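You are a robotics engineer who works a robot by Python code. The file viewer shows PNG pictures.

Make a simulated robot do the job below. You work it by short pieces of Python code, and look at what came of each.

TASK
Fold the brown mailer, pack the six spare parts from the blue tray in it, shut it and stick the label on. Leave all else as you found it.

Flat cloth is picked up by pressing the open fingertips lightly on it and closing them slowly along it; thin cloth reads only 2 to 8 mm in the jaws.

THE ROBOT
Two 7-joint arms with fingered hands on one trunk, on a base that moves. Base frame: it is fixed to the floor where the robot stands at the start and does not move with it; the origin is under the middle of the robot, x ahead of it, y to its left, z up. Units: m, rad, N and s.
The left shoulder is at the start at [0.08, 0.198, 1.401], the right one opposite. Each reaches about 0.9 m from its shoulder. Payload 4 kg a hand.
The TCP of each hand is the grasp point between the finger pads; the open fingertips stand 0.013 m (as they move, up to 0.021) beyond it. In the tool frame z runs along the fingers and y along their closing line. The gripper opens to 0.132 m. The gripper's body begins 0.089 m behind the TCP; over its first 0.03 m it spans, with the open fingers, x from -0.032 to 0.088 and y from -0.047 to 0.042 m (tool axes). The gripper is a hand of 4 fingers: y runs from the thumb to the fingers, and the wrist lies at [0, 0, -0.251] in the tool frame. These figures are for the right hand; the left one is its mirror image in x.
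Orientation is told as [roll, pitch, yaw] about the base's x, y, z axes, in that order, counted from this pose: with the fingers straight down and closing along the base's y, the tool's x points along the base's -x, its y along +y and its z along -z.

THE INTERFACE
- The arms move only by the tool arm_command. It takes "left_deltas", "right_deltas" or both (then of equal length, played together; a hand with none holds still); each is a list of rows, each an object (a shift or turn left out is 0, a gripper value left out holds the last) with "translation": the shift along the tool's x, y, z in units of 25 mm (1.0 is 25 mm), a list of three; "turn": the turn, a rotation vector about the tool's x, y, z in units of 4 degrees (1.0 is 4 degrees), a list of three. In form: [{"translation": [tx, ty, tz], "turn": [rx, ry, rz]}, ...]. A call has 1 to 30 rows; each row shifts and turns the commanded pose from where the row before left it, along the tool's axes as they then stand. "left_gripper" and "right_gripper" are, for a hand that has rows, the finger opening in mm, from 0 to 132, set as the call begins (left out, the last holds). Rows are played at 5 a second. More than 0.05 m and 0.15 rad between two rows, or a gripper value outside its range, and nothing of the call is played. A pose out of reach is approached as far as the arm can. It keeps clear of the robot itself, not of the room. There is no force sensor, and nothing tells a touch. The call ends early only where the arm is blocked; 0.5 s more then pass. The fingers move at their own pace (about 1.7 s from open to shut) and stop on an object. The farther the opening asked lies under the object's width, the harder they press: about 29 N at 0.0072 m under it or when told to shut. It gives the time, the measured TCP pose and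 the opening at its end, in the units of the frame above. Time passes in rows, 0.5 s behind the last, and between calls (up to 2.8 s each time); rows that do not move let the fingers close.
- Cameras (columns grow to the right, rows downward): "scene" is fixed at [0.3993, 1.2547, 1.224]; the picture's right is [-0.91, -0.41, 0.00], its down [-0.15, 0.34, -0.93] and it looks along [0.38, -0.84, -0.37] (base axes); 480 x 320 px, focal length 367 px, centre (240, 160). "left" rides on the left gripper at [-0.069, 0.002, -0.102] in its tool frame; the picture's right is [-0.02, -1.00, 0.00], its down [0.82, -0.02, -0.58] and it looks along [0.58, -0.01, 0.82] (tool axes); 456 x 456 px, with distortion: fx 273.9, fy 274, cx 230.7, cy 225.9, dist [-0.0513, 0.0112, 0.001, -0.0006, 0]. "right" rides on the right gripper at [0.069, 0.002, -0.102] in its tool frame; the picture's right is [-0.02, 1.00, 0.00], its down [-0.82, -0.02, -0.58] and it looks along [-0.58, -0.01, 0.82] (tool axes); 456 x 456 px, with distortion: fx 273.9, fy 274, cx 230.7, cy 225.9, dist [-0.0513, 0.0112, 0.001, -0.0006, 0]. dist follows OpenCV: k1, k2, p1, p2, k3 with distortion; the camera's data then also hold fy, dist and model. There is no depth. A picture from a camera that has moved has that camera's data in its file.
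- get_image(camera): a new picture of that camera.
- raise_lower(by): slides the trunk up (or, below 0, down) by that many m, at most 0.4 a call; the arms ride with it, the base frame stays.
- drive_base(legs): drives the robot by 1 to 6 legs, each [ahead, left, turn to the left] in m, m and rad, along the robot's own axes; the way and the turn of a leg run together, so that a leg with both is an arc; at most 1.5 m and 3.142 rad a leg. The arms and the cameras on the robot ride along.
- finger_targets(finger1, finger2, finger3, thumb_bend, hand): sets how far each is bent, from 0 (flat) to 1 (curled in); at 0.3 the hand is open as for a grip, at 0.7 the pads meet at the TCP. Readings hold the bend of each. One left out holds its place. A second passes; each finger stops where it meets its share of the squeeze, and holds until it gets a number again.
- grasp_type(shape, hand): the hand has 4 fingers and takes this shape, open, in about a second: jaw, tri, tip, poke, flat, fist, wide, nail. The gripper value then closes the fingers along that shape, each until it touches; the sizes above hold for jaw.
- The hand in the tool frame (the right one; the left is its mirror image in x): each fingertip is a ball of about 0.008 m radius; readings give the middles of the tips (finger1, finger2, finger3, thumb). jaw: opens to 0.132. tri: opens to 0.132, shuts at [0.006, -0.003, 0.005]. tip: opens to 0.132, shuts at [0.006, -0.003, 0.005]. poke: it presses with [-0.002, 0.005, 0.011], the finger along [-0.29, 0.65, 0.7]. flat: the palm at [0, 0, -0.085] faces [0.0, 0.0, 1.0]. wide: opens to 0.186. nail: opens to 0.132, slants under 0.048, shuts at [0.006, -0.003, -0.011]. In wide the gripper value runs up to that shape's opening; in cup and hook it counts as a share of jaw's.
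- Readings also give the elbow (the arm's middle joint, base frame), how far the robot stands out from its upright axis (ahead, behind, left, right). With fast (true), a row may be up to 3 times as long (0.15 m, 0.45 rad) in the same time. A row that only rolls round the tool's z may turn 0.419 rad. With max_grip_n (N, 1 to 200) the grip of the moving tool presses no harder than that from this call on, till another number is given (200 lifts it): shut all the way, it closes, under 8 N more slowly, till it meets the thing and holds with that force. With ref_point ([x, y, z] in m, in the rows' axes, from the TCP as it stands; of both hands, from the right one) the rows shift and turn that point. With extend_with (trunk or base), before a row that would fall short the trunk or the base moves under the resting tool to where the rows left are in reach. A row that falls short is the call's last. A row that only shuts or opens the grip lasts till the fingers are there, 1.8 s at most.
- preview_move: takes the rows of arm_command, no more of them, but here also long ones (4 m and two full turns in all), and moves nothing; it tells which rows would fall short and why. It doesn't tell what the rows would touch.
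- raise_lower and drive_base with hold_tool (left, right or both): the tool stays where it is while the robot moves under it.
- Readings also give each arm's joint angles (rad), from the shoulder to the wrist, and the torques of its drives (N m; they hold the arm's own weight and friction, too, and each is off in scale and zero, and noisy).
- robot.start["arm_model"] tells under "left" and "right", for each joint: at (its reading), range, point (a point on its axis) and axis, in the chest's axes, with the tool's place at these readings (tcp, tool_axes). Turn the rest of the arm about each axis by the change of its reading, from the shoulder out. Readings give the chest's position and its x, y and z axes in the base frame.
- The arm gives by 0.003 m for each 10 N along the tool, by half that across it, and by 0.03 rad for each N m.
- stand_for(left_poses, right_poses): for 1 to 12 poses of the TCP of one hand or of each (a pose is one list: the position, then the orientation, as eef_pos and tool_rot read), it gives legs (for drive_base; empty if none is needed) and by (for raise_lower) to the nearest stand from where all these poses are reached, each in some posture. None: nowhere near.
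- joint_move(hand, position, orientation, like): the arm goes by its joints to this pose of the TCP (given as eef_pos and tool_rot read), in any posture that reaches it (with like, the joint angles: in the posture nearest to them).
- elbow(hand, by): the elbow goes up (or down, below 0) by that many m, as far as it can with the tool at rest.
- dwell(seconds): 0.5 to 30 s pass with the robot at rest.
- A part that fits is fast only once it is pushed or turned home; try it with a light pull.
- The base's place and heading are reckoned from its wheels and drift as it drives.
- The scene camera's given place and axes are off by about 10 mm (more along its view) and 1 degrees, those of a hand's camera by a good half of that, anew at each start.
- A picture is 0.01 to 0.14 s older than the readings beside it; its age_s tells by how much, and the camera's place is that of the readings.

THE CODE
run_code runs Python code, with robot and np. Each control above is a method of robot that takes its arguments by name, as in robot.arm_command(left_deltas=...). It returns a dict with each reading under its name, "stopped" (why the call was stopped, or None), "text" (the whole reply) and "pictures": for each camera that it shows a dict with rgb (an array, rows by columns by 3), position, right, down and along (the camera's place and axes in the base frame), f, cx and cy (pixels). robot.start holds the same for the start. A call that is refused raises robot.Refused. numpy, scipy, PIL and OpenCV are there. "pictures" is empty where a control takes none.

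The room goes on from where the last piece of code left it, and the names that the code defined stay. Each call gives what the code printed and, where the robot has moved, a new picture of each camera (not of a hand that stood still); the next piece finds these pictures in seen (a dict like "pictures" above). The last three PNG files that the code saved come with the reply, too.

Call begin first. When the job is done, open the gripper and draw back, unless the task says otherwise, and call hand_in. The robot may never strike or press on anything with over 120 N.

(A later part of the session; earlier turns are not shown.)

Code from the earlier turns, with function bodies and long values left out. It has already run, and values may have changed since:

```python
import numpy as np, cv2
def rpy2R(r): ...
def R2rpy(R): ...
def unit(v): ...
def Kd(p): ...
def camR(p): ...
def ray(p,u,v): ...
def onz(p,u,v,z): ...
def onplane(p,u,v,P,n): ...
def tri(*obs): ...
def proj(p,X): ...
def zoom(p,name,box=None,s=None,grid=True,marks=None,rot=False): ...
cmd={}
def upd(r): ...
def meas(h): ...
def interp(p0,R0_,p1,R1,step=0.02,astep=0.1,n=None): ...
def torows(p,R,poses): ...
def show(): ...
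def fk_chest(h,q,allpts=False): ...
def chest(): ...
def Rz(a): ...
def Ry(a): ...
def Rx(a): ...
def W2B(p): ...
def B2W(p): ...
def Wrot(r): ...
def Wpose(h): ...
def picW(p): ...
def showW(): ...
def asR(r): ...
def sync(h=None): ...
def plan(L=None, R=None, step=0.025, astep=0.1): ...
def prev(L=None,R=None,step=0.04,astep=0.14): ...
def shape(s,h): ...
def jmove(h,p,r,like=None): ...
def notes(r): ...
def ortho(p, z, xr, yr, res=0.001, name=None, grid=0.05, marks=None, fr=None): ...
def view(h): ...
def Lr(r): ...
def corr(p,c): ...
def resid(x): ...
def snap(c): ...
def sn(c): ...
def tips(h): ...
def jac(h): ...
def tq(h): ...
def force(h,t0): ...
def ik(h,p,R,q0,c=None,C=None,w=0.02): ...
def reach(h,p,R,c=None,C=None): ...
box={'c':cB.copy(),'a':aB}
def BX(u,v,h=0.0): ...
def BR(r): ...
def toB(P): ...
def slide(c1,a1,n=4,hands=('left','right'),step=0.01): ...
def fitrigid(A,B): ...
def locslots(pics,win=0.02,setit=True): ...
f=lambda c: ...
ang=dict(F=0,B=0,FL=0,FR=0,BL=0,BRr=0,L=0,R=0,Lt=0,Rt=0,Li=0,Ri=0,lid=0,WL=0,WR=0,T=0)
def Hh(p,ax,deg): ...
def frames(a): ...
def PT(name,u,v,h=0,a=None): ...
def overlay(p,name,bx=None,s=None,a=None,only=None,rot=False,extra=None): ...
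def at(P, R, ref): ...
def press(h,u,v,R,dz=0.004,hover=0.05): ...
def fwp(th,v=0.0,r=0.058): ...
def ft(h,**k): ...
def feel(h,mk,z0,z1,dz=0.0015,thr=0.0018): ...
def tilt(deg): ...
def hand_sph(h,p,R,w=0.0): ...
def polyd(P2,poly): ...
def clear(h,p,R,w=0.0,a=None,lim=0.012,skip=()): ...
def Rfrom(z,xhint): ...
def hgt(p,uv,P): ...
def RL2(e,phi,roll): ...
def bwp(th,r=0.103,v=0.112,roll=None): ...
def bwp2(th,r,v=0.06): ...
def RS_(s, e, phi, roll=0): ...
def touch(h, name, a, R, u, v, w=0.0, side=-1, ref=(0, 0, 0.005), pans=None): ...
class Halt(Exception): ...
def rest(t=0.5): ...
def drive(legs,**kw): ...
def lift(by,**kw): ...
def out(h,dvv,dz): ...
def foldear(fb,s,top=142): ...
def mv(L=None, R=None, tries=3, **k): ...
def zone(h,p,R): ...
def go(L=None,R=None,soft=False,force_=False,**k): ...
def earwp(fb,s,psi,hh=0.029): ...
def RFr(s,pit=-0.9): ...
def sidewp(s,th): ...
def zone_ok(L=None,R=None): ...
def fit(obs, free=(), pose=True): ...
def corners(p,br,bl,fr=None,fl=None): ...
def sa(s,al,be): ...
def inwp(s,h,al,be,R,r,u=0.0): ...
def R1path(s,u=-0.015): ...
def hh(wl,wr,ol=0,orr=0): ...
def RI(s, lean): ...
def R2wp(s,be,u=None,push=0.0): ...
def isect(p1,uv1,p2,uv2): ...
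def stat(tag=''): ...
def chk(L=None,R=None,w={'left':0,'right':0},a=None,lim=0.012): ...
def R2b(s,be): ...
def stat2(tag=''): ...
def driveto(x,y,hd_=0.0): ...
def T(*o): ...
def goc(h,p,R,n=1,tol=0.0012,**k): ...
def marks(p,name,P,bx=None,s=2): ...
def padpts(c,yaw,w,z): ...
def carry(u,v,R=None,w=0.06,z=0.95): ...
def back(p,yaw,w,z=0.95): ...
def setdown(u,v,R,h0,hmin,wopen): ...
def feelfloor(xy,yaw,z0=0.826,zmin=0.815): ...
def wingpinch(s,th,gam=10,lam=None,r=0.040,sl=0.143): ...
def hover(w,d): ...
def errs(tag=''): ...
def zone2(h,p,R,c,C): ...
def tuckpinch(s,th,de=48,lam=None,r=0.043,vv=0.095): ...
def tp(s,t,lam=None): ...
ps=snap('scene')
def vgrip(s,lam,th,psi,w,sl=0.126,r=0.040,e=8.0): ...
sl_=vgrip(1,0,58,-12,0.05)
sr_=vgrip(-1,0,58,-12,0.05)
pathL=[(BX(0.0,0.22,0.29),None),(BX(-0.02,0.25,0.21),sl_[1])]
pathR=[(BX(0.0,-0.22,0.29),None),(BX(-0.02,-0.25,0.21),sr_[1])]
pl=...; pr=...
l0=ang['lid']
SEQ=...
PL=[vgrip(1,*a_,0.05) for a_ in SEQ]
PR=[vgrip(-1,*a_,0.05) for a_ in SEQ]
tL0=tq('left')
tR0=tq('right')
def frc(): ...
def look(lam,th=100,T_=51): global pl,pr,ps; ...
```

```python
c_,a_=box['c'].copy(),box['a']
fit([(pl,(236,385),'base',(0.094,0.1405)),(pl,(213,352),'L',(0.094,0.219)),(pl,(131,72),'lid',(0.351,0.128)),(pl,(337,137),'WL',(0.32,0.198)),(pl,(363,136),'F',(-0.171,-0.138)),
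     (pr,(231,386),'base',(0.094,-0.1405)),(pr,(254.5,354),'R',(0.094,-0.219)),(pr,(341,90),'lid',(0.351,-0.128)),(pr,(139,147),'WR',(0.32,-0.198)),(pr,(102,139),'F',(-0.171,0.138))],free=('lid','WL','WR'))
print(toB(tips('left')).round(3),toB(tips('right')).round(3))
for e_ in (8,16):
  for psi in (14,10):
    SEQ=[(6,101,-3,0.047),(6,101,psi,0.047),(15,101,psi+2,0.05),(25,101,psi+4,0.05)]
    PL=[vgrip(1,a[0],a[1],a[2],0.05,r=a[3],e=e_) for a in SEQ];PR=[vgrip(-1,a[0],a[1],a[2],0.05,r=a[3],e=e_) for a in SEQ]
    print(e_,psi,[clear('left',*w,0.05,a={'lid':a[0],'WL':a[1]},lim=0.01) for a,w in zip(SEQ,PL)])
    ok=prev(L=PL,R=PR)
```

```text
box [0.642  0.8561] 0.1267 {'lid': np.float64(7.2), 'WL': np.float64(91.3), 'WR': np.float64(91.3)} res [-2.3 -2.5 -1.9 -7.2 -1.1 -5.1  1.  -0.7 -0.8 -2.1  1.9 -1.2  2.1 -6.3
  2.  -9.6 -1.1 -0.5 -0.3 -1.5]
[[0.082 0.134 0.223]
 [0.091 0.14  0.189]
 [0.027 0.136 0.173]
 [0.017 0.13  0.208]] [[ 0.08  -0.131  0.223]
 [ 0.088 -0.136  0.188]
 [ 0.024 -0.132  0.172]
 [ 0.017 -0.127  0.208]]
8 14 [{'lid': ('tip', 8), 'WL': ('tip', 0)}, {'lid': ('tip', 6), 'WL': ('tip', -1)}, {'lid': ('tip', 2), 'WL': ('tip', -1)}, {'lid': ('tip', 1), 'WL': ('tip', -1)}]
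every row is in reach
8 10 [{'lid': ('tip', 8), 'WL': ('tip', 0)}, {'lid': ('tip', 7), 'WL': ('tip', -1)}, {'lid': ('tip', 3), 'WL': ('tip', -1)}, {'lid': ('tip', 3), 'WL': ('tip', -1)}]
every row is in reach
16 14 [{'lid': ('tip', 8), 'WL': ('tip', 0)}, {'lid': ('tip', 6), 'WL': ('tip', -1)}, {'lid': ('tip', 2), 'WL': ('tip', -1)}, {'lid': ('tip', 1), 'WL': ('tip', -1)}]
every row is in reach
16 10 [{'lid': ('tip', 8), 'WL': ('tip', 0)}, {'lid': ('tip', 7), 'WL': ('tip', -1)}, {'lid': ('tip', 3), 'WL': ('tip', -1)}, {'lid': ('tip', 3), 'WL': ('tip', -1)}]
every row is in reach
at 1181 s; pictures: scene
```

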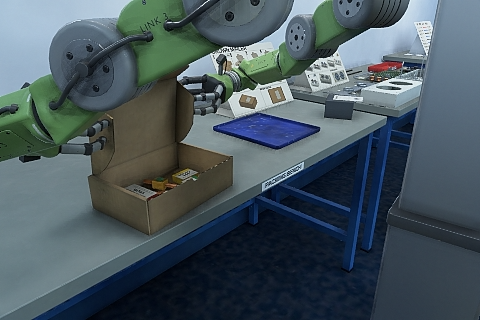

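```python
box['c']=np.array([0.6415,0.8572]);box['a']=0.124;dv=Rz(box['a'])[:,1];du=Rz(box['a'])[:,0];RB=BR([0,0,0])
def vg(a,e_=10,w=0.05): return vgrip(1,a[0],a[1],a[2],w,r=a[3],e=e_,sl=0.123),vgrip(-1,a[0],a[1],a[2],w,r=a[3],e=e_,sl=0.123)
def run(seq,**k):
    for a in seq:
        l,r=vg(a,**k);go(L=l,R=r,step=0.007,astep=0.06,quiet=True);errs(a)
run([(3,99,-3,0.046),(3,99,14,0.046),(10,99,16,0.05),(20,99,18,0.05)])
look(18)
```

```text
(3, 99, -3, 0.046) l [ 0.9  1.  -1.8] [-0.2 -0.1  0. ] 0.0504 r [-0.   0.4 -1.7] [0.1 0.1 0.1] 0.0479
(3, 99, 14, 0.046) l [ 2.9  3.  -3.1] [0.1 0.1 1.7] 0.0504 r [ 1.1 -0.9 -1.1] [-0.1  0.   0.1] 0.0502
(10, 99, 16, 0.05) l [ 1.   0.8 -0.7] [ 0.  -0.1  1.7] 0.0508 r [ 0.7 -0.2 -1.8] [ 0.2 -0.   0.1] 0.0483
(20, 99, 18, 0.05) l [ 0.5 -0.8 -0.7] [-0.2 -0.2  1.9] 0.0508 r [-0.9 -1.3 -0.5] [-0.3  0.  -0.2] 0.0485
at 1188 s; pictures: scene, right, left, b.png, a.png, c.png
```

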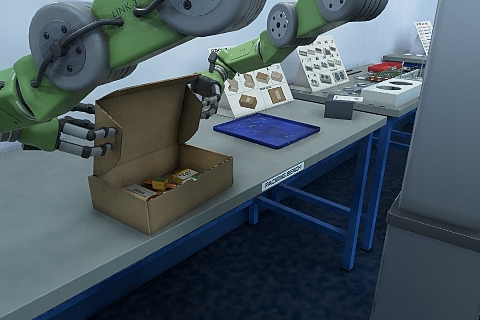

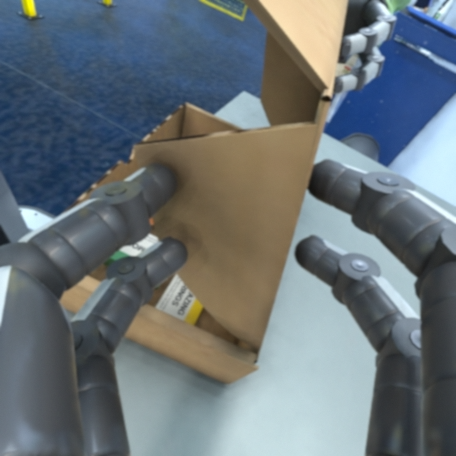

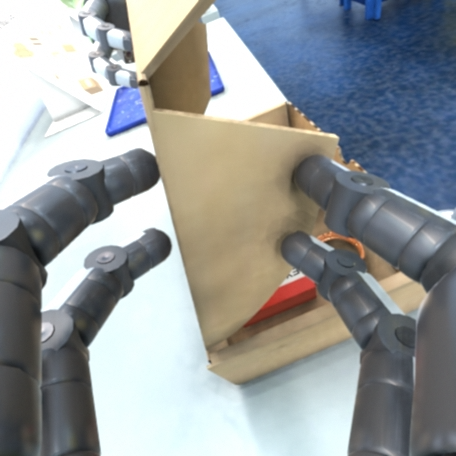

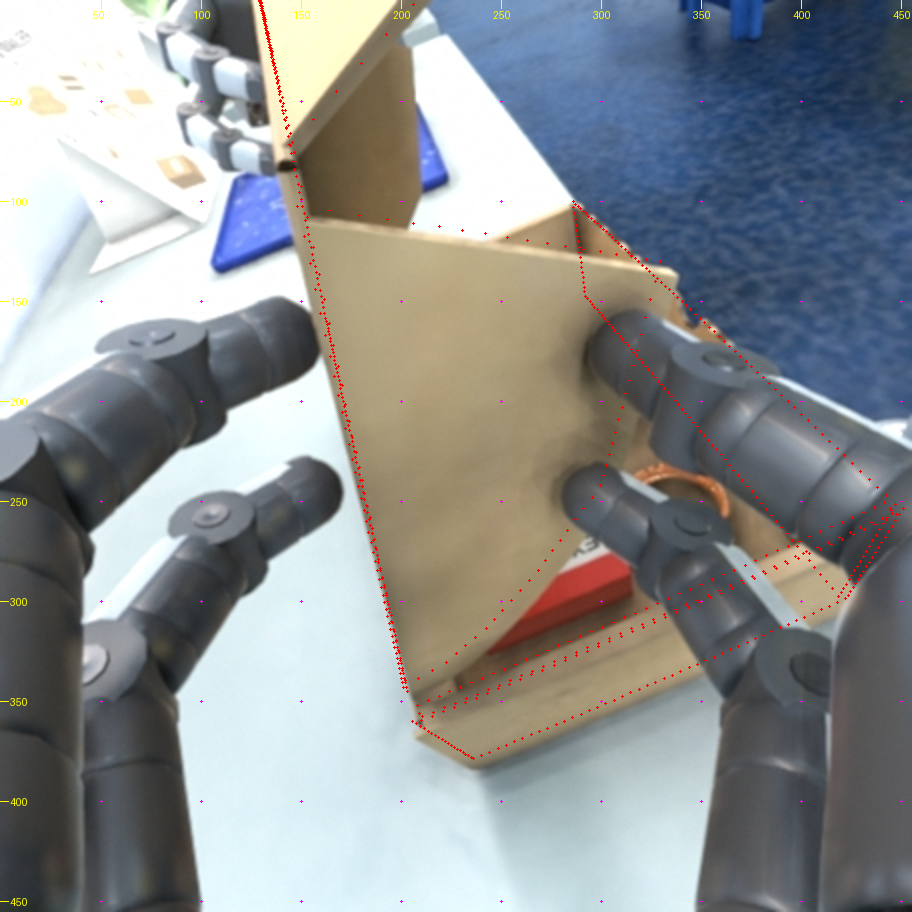

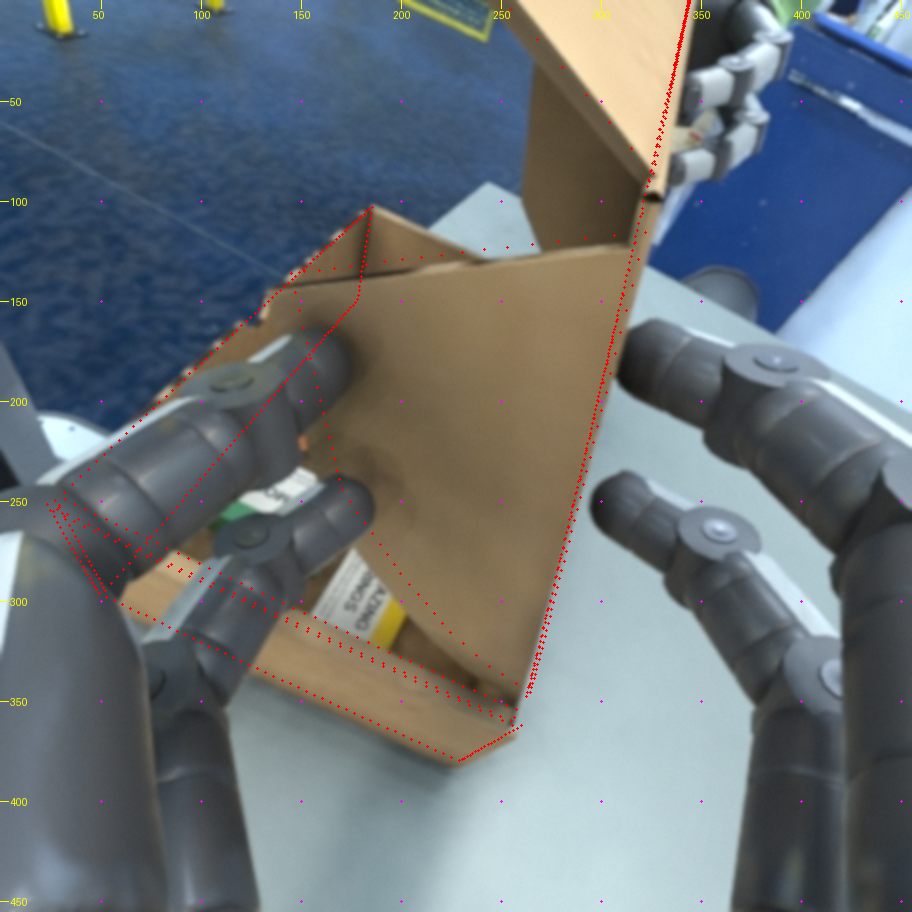

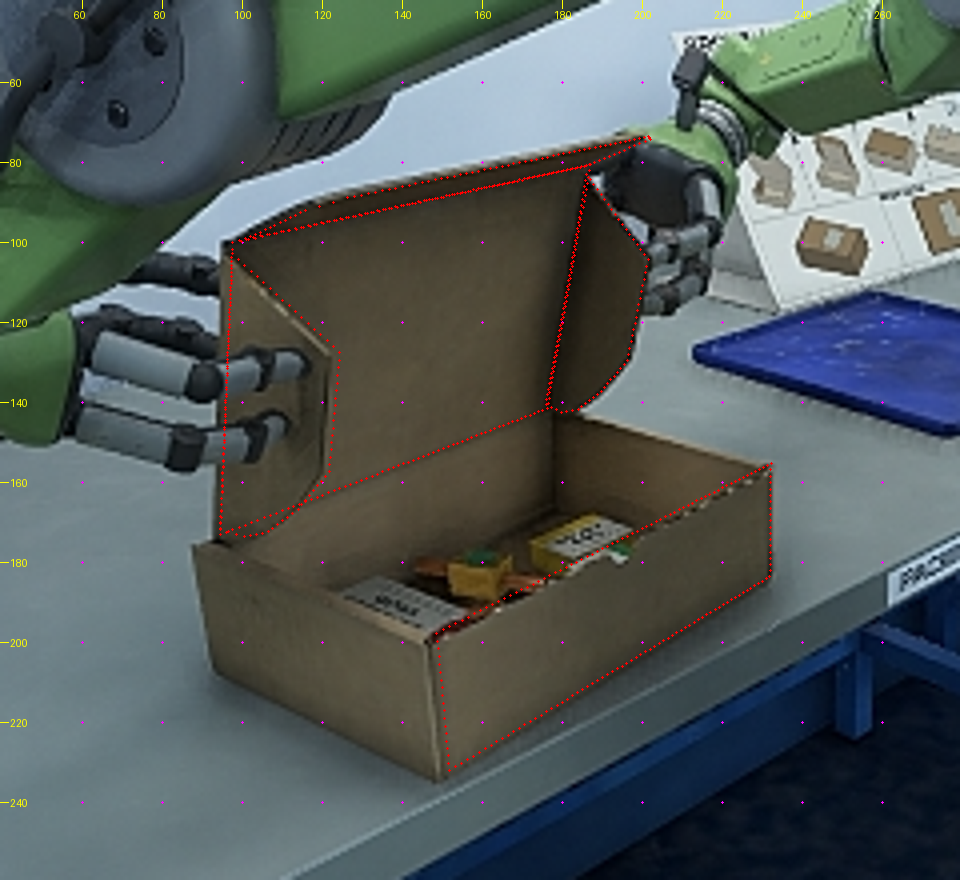

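```python
run([(27,101,19,0.05),(34,101,20,0.05),(41,101,21,0.05)])
look(38.5,th=97)
```

```text
(27, 101, 19, 0.05) l [ 0.7 -2.  -0.7] [-0.2 -0.   1.8] 0.05 r [ 0.1 -0.2 -0.5] [ 0.1 -0.   0.1] 0.0502
(34, 101, 20, 0.05) l [ 0.6 -0.8 -1.3] [-0.2  0.   1.8] 0.0511 r [ 0.3  0.7 -0.8] [-0.1  0.3 -0.1] 0.0492
(41, 101, 21, 0.05) l [ 0.  -0.7 -0.7] [-0.   0.2  2. ] 0.0489 r [ 0.6 -0.5 -1.4] [-0.   0.1  0.2] 0.0511
at 1191 s; pictures: scene, right, left, b.png, a.png, c.png
```

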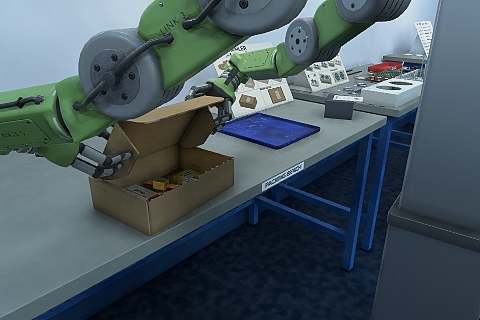

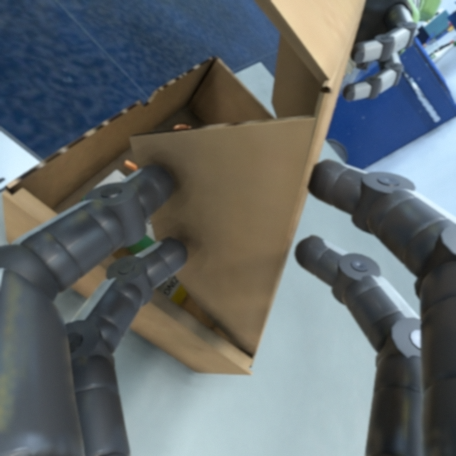

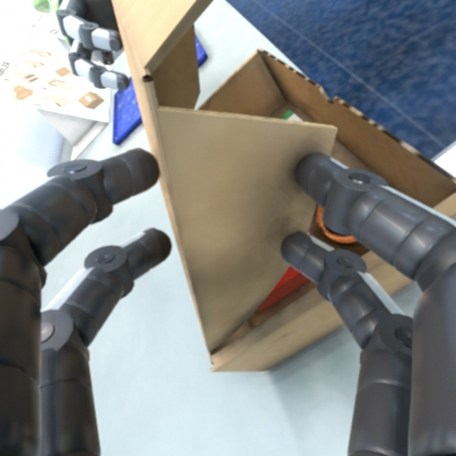

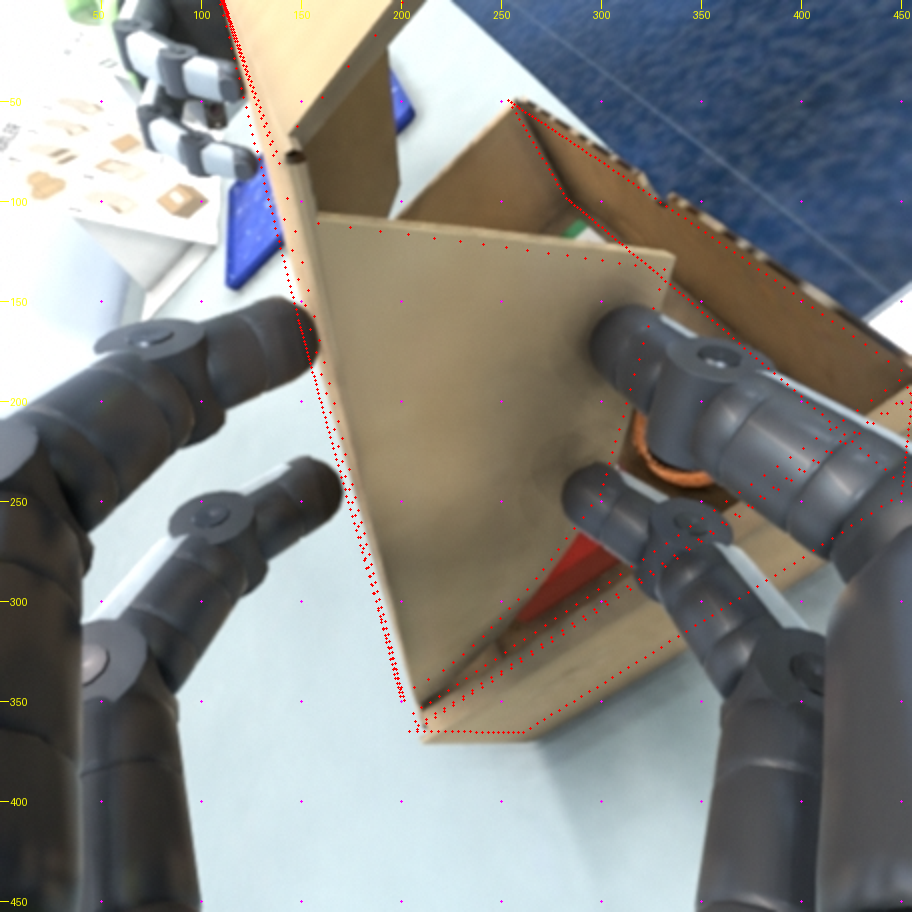

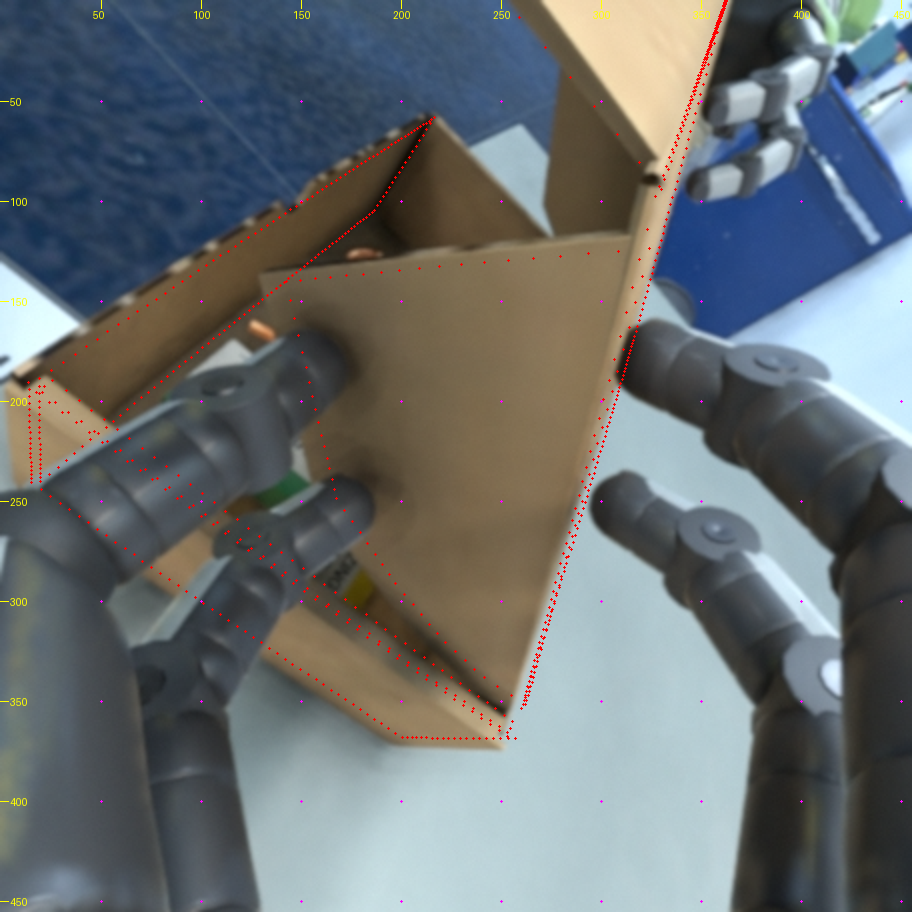

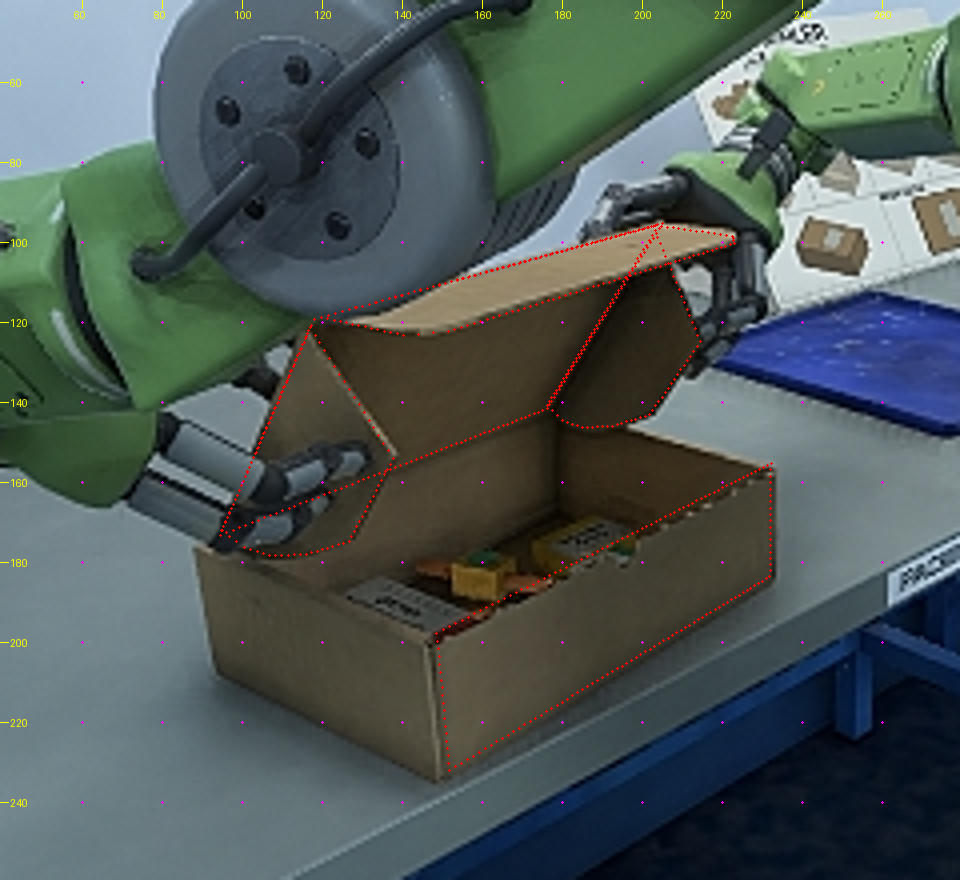

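```python
box['c']=box['c']-0.002*du[:2]
run([(48,100,22,0.05),(55,99,23,0.05)])
look(53.5,th=96)
print(toB(tips('left')).round(3),toB(tips('right')).round(3));showW()
```

```text
(48, 100, 22, 0.05) l [ 1.8 -1.1 -2.2] [0.1 0.1 1.9] 0.0507 r [-0.5 -0.1 -1.2] [0.  0.1 0.3] 0.05
(55, 99, 23, 0.05) l [ 2.6 -1.6 -1.9] [0.1 0.3 2. ] 0.0501 r [ 1.   0.5 -1.4] [-0.1 -0.1  0.2] 0.0496
[[-0.012  0.102  0.167]
 [ 0.018  0.109  0.149]
 [-0.019  0.133  0.1  ]
 [-0.049  0.126  0.119]] [[-0.014 -0.104  0.167]
 [ 0.016 -0.109  0.148]
 [-0.02  -0.134  0.099]
 [-0.05  -0.128  0.119]]
left [0.6099 0.9761 0.9396] [ 1.061 -0.556 -2.793] w 0.0501 q [0.375, -0.099, 0.698, 0.812, 1.988, -2.438, -0.363]
right [0.6387 0.7329 0.9401] [ 1.063  0.55  -0.061] w 0.0496 q [0.4, -0.086, 0.693, 0.801, 2.023, -2.505, -0.342]
base [0.191 0.799] 0.134 chest z 1.4154 t 1194.4
at 1194 s; pictures: scene, right, left, b.png, a.png, c.png
```

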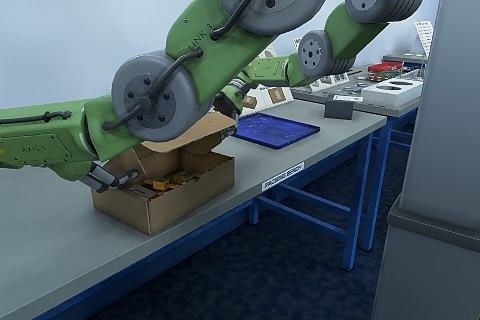

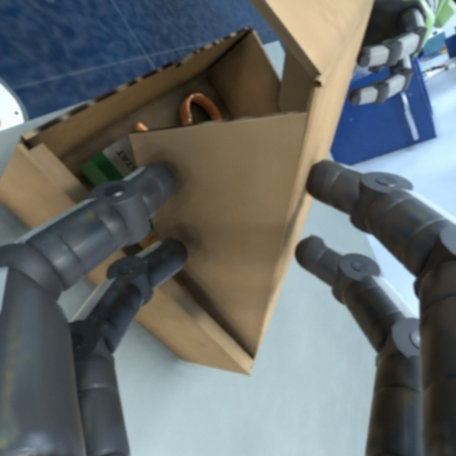

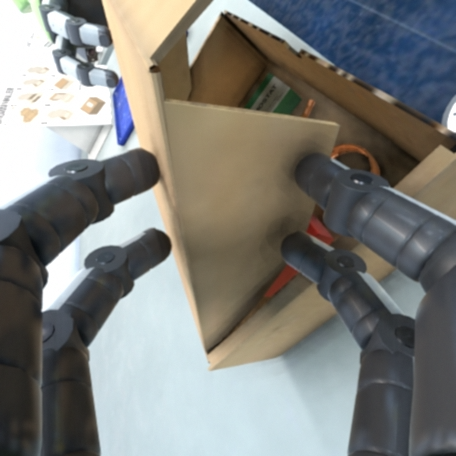

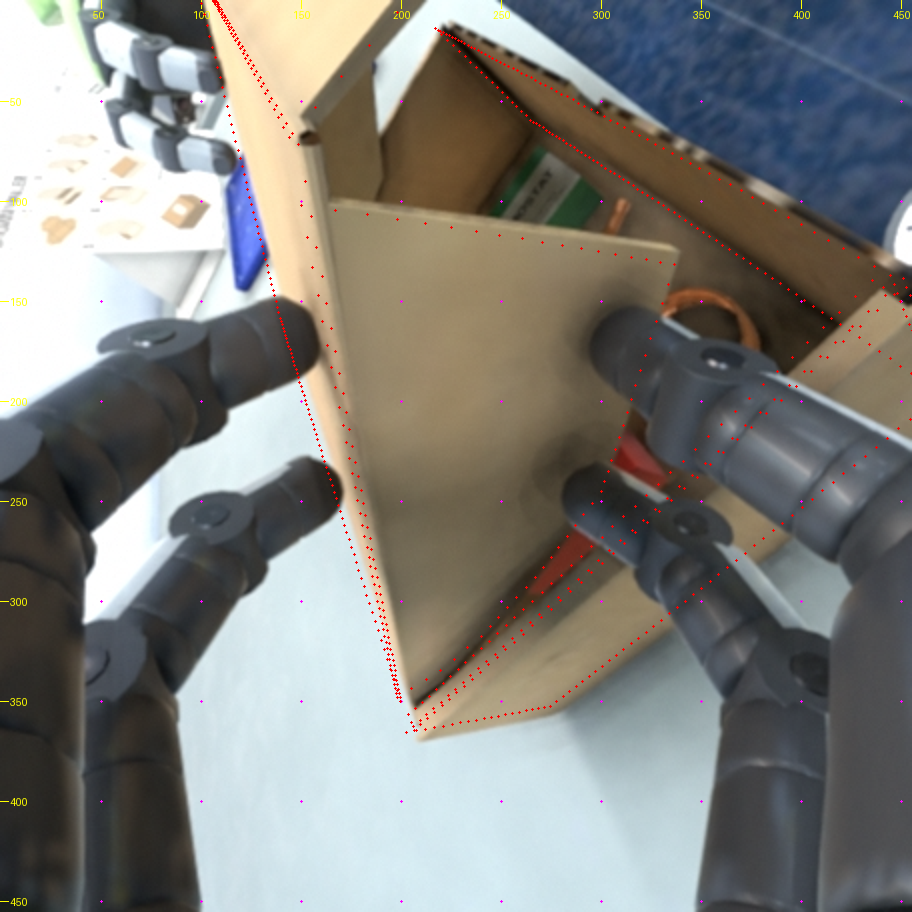

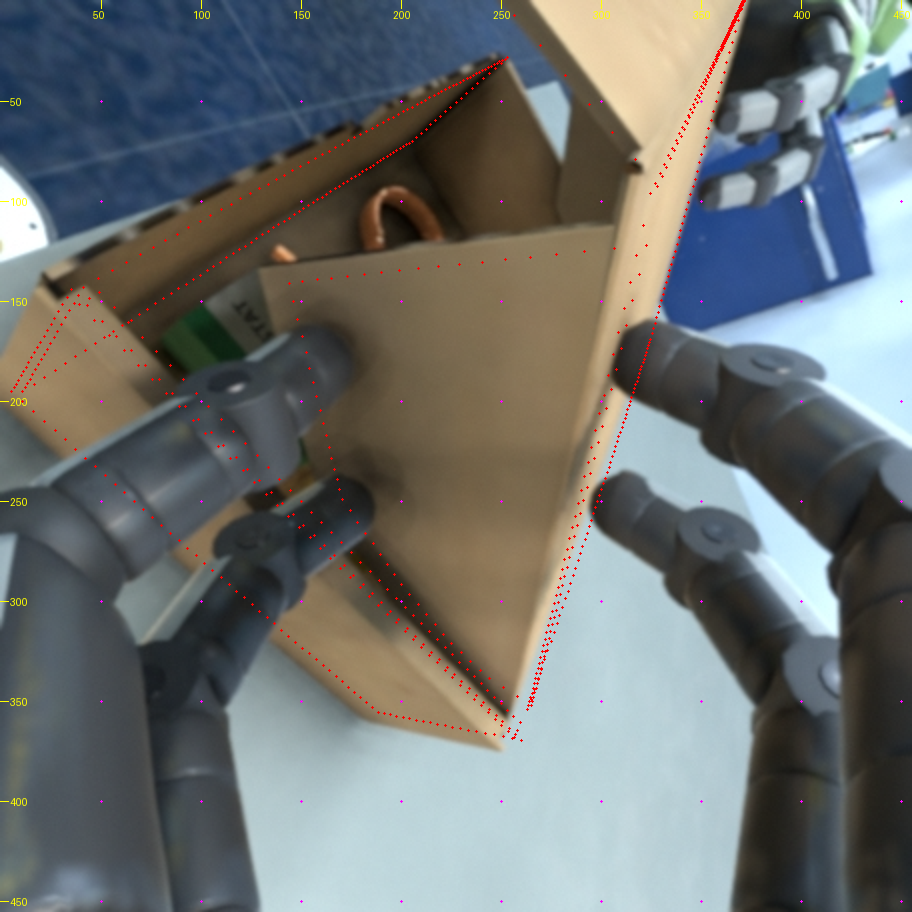

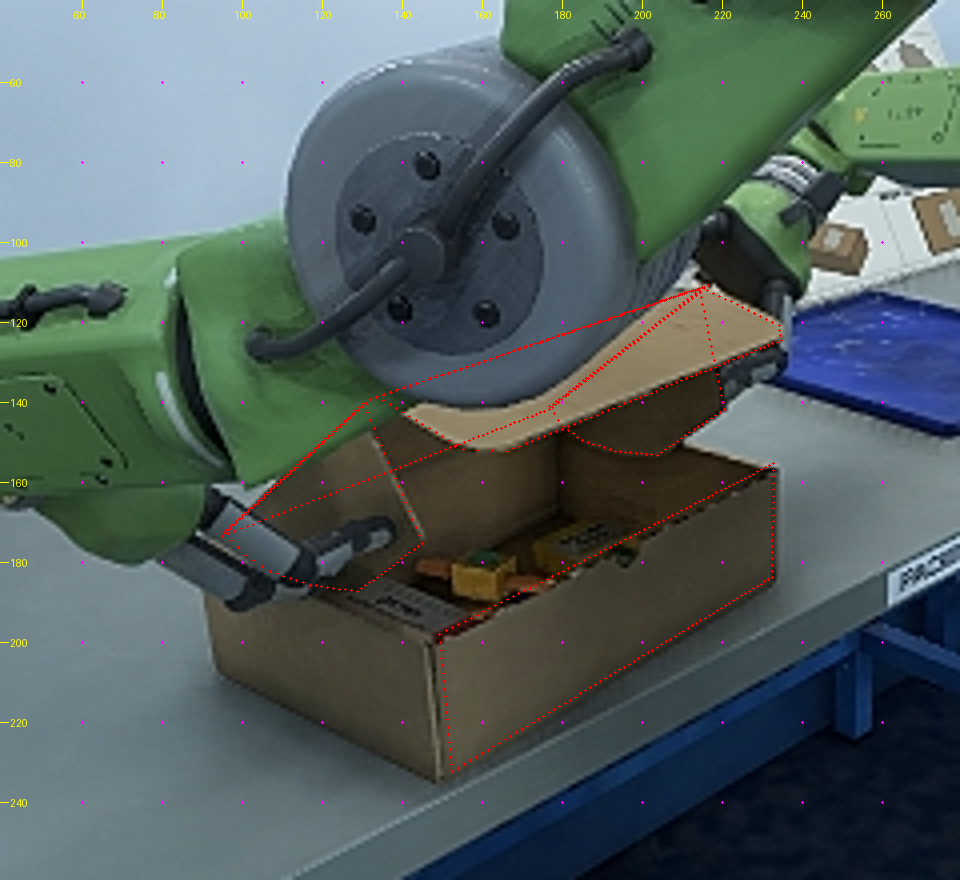

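```python
box['c']=box['c']-0.003*du[:2];ang.update(WL=90,WR=90,lid=54)
def lidpush(s,lam,psi,sl=0.125,vv=0.103,e=10,w=0.05,gap=0.0):
    a={**ang,'lid':lam};M=frames(a);Rb=Rz(box['a'])
    es=Rb@M['lid'][:3,0];ed=Rb@M['lid'][:3,2];ev=s*Rb[:,1];p_,e_=np.radians([psi,e])
    z=(-np.cos(p_)*ev+np.sin(p_)*ed)*np.cos(e_)-np.sin(e_)*es;R=Rfrom(z,-s*es)
    front=np.cos(p_)*ed+np.sin(p_)*ev
    F=PT('lid',0.171+sl+0.018,s*vv,-0.0017-0.008-gap,a)
    return (F+front*(w/2+0.008)-0.005*R[:,2]+s*0.018*R[:,0],R)
print(toB(lidpush(1,54,23,sl=0.12)[0]),toB(cmd['left'][0]))
S2=[(54,23,0.12),(54,35,0.12),(55,45,0.12),(59,45,0.12),(63,45,0.12)]
PL=[lidpush(1,*a) for a in S2];PR=[lidpush(-1,*a) for a in S2]
for a,w in zip(S2,PL): print(a,clear('left',*w,0.05,a={'lid':a[0]}))
if prev(L=PL,R=PR) and zone_ok(L=PL,R=PR):
    for l,r,a in zip(PL,PR,S2): go(L=l,R=r,step=0.007,astep=0.06,quiet=True);errs(a)
    look(63,th=90)
```

```text
[-0.01440143  0.12330392  0.13645277] [-0.0141961   0.12348437  0.13719724]
(54, 23, 0.12) {'lid': ('tip', -2), 'WL': ('tip', -9)}
(54, 35, 0.12) {'lid': ('tip', -1), 'WL': ('tip', 3)}
(55, 45, 0.12) {'lid': ('tip', -1), 'WL': ('tip', 12)}
(59, 45, 0.12) {'lid': ('tip', -1), 'WL': ('tip', 12)}
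(63, 45, 0.12) {'lid': ('tip', -1), 'WL': ('tip', 12)}
every row is in reach
(54, 23, 0.12) l [ 1.4 -2.2 -2.2] [-0.1 -0.2  1.8] 0.0501 r [-1.1  0.5 -0.9] [0.2 0.1 0.2] 0.0495
(54, 35, 0.12) l [ 0.3 -0.6 -1.5] [0.1 0.3 1.8] 0.0501 r [-0.6  0.  -1.5] [-0.2  0.2 -0.1] 0.0496
(55, 45, 0.12) l [ 1.2 -1.5 -1. ] [0.1 0.  1.8] 0.0503 r [-0.5  0.1 -0.5] [ 0.1  0.3 -0.1] 0.05
(59, 45, 0.12) l [-0.2 -2.  -1.3] [-0.   0.3  1.9] 0.0503 r [-0.5  0.9 -2.1] [-0.1  0.2  0. ] 0.0497
(63, 45, 0.12) l [-1.3 -0.3 -0.4] [-0.1  0.2  1.7] 0.0507 r [-1.2  1.4 -0. ] [ 0.2  0.2 -0.2] 0.0497
at 1199 s; pictures: scene, right, left, b.png, a.png, c.png
```

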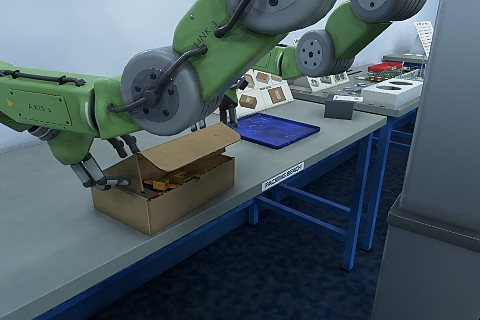

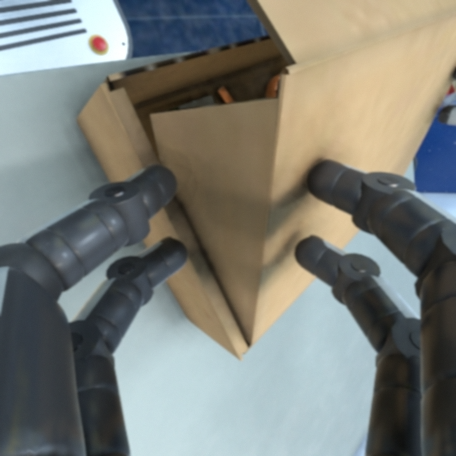

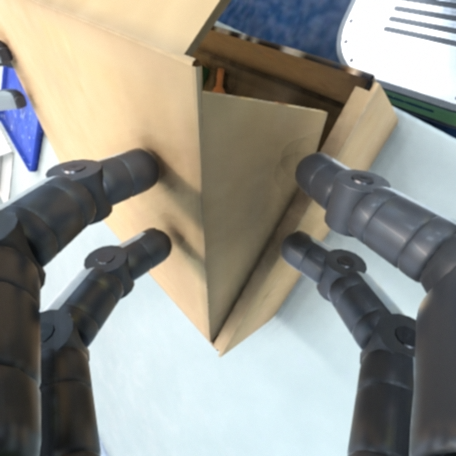

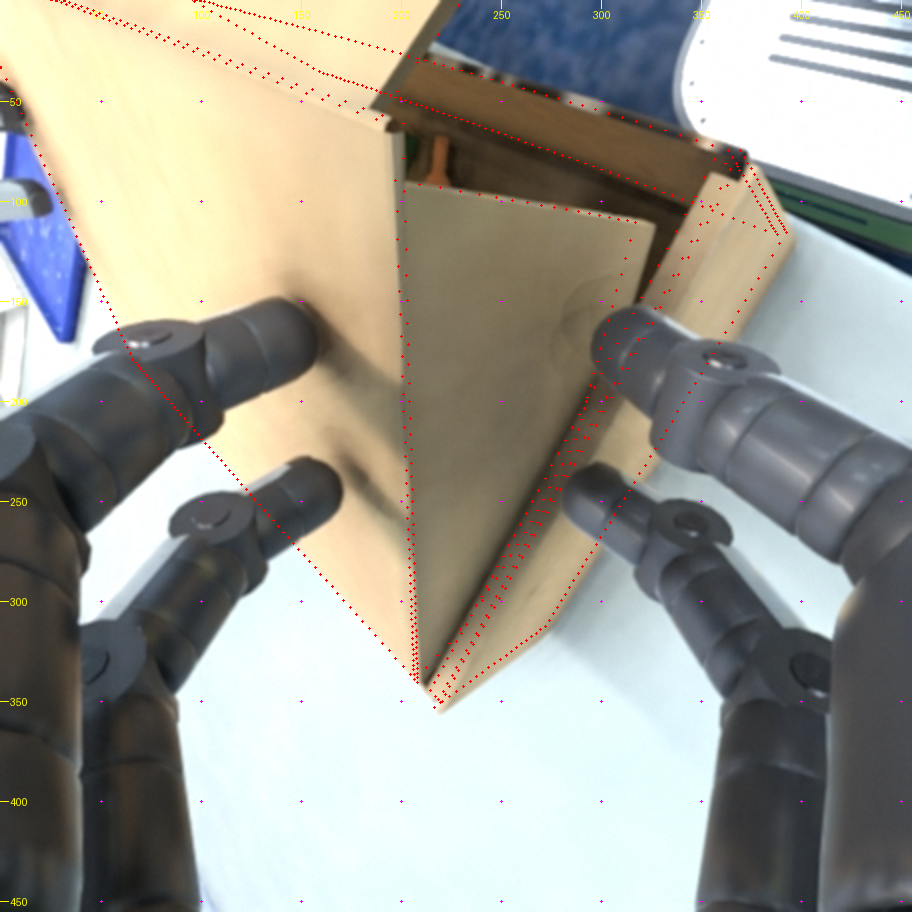

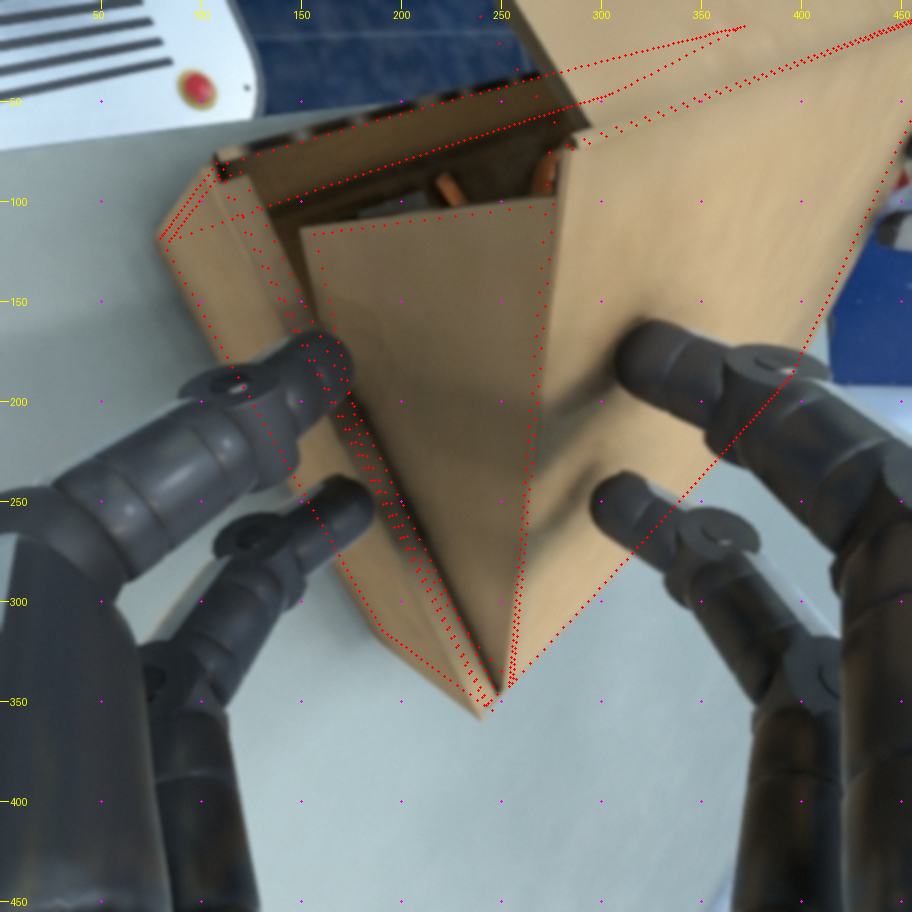

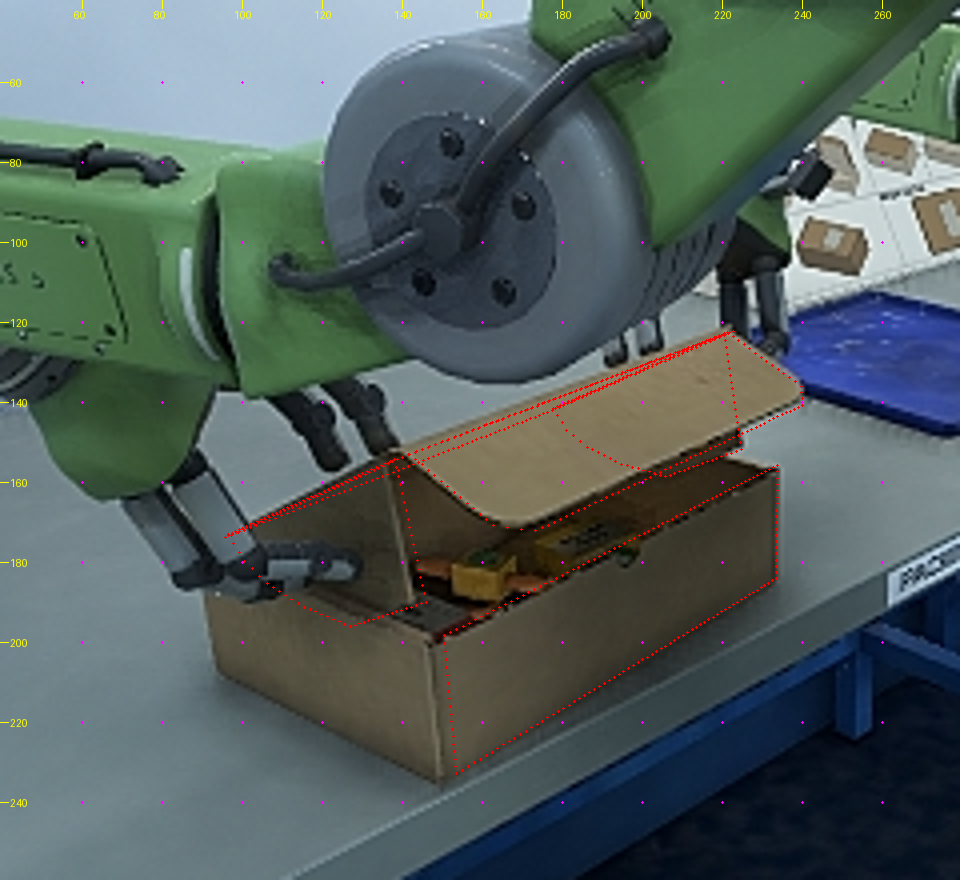

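```python
go(L=lidpush(1,56,45,0.12),R=lidpush(-1,56,45,0.12),step=0.004,quiet=True);rest(1.5)
look(58,th=87)
```

```text
at 1203 s; pictures: scene, right, left, b.png, a.png, c.png
```

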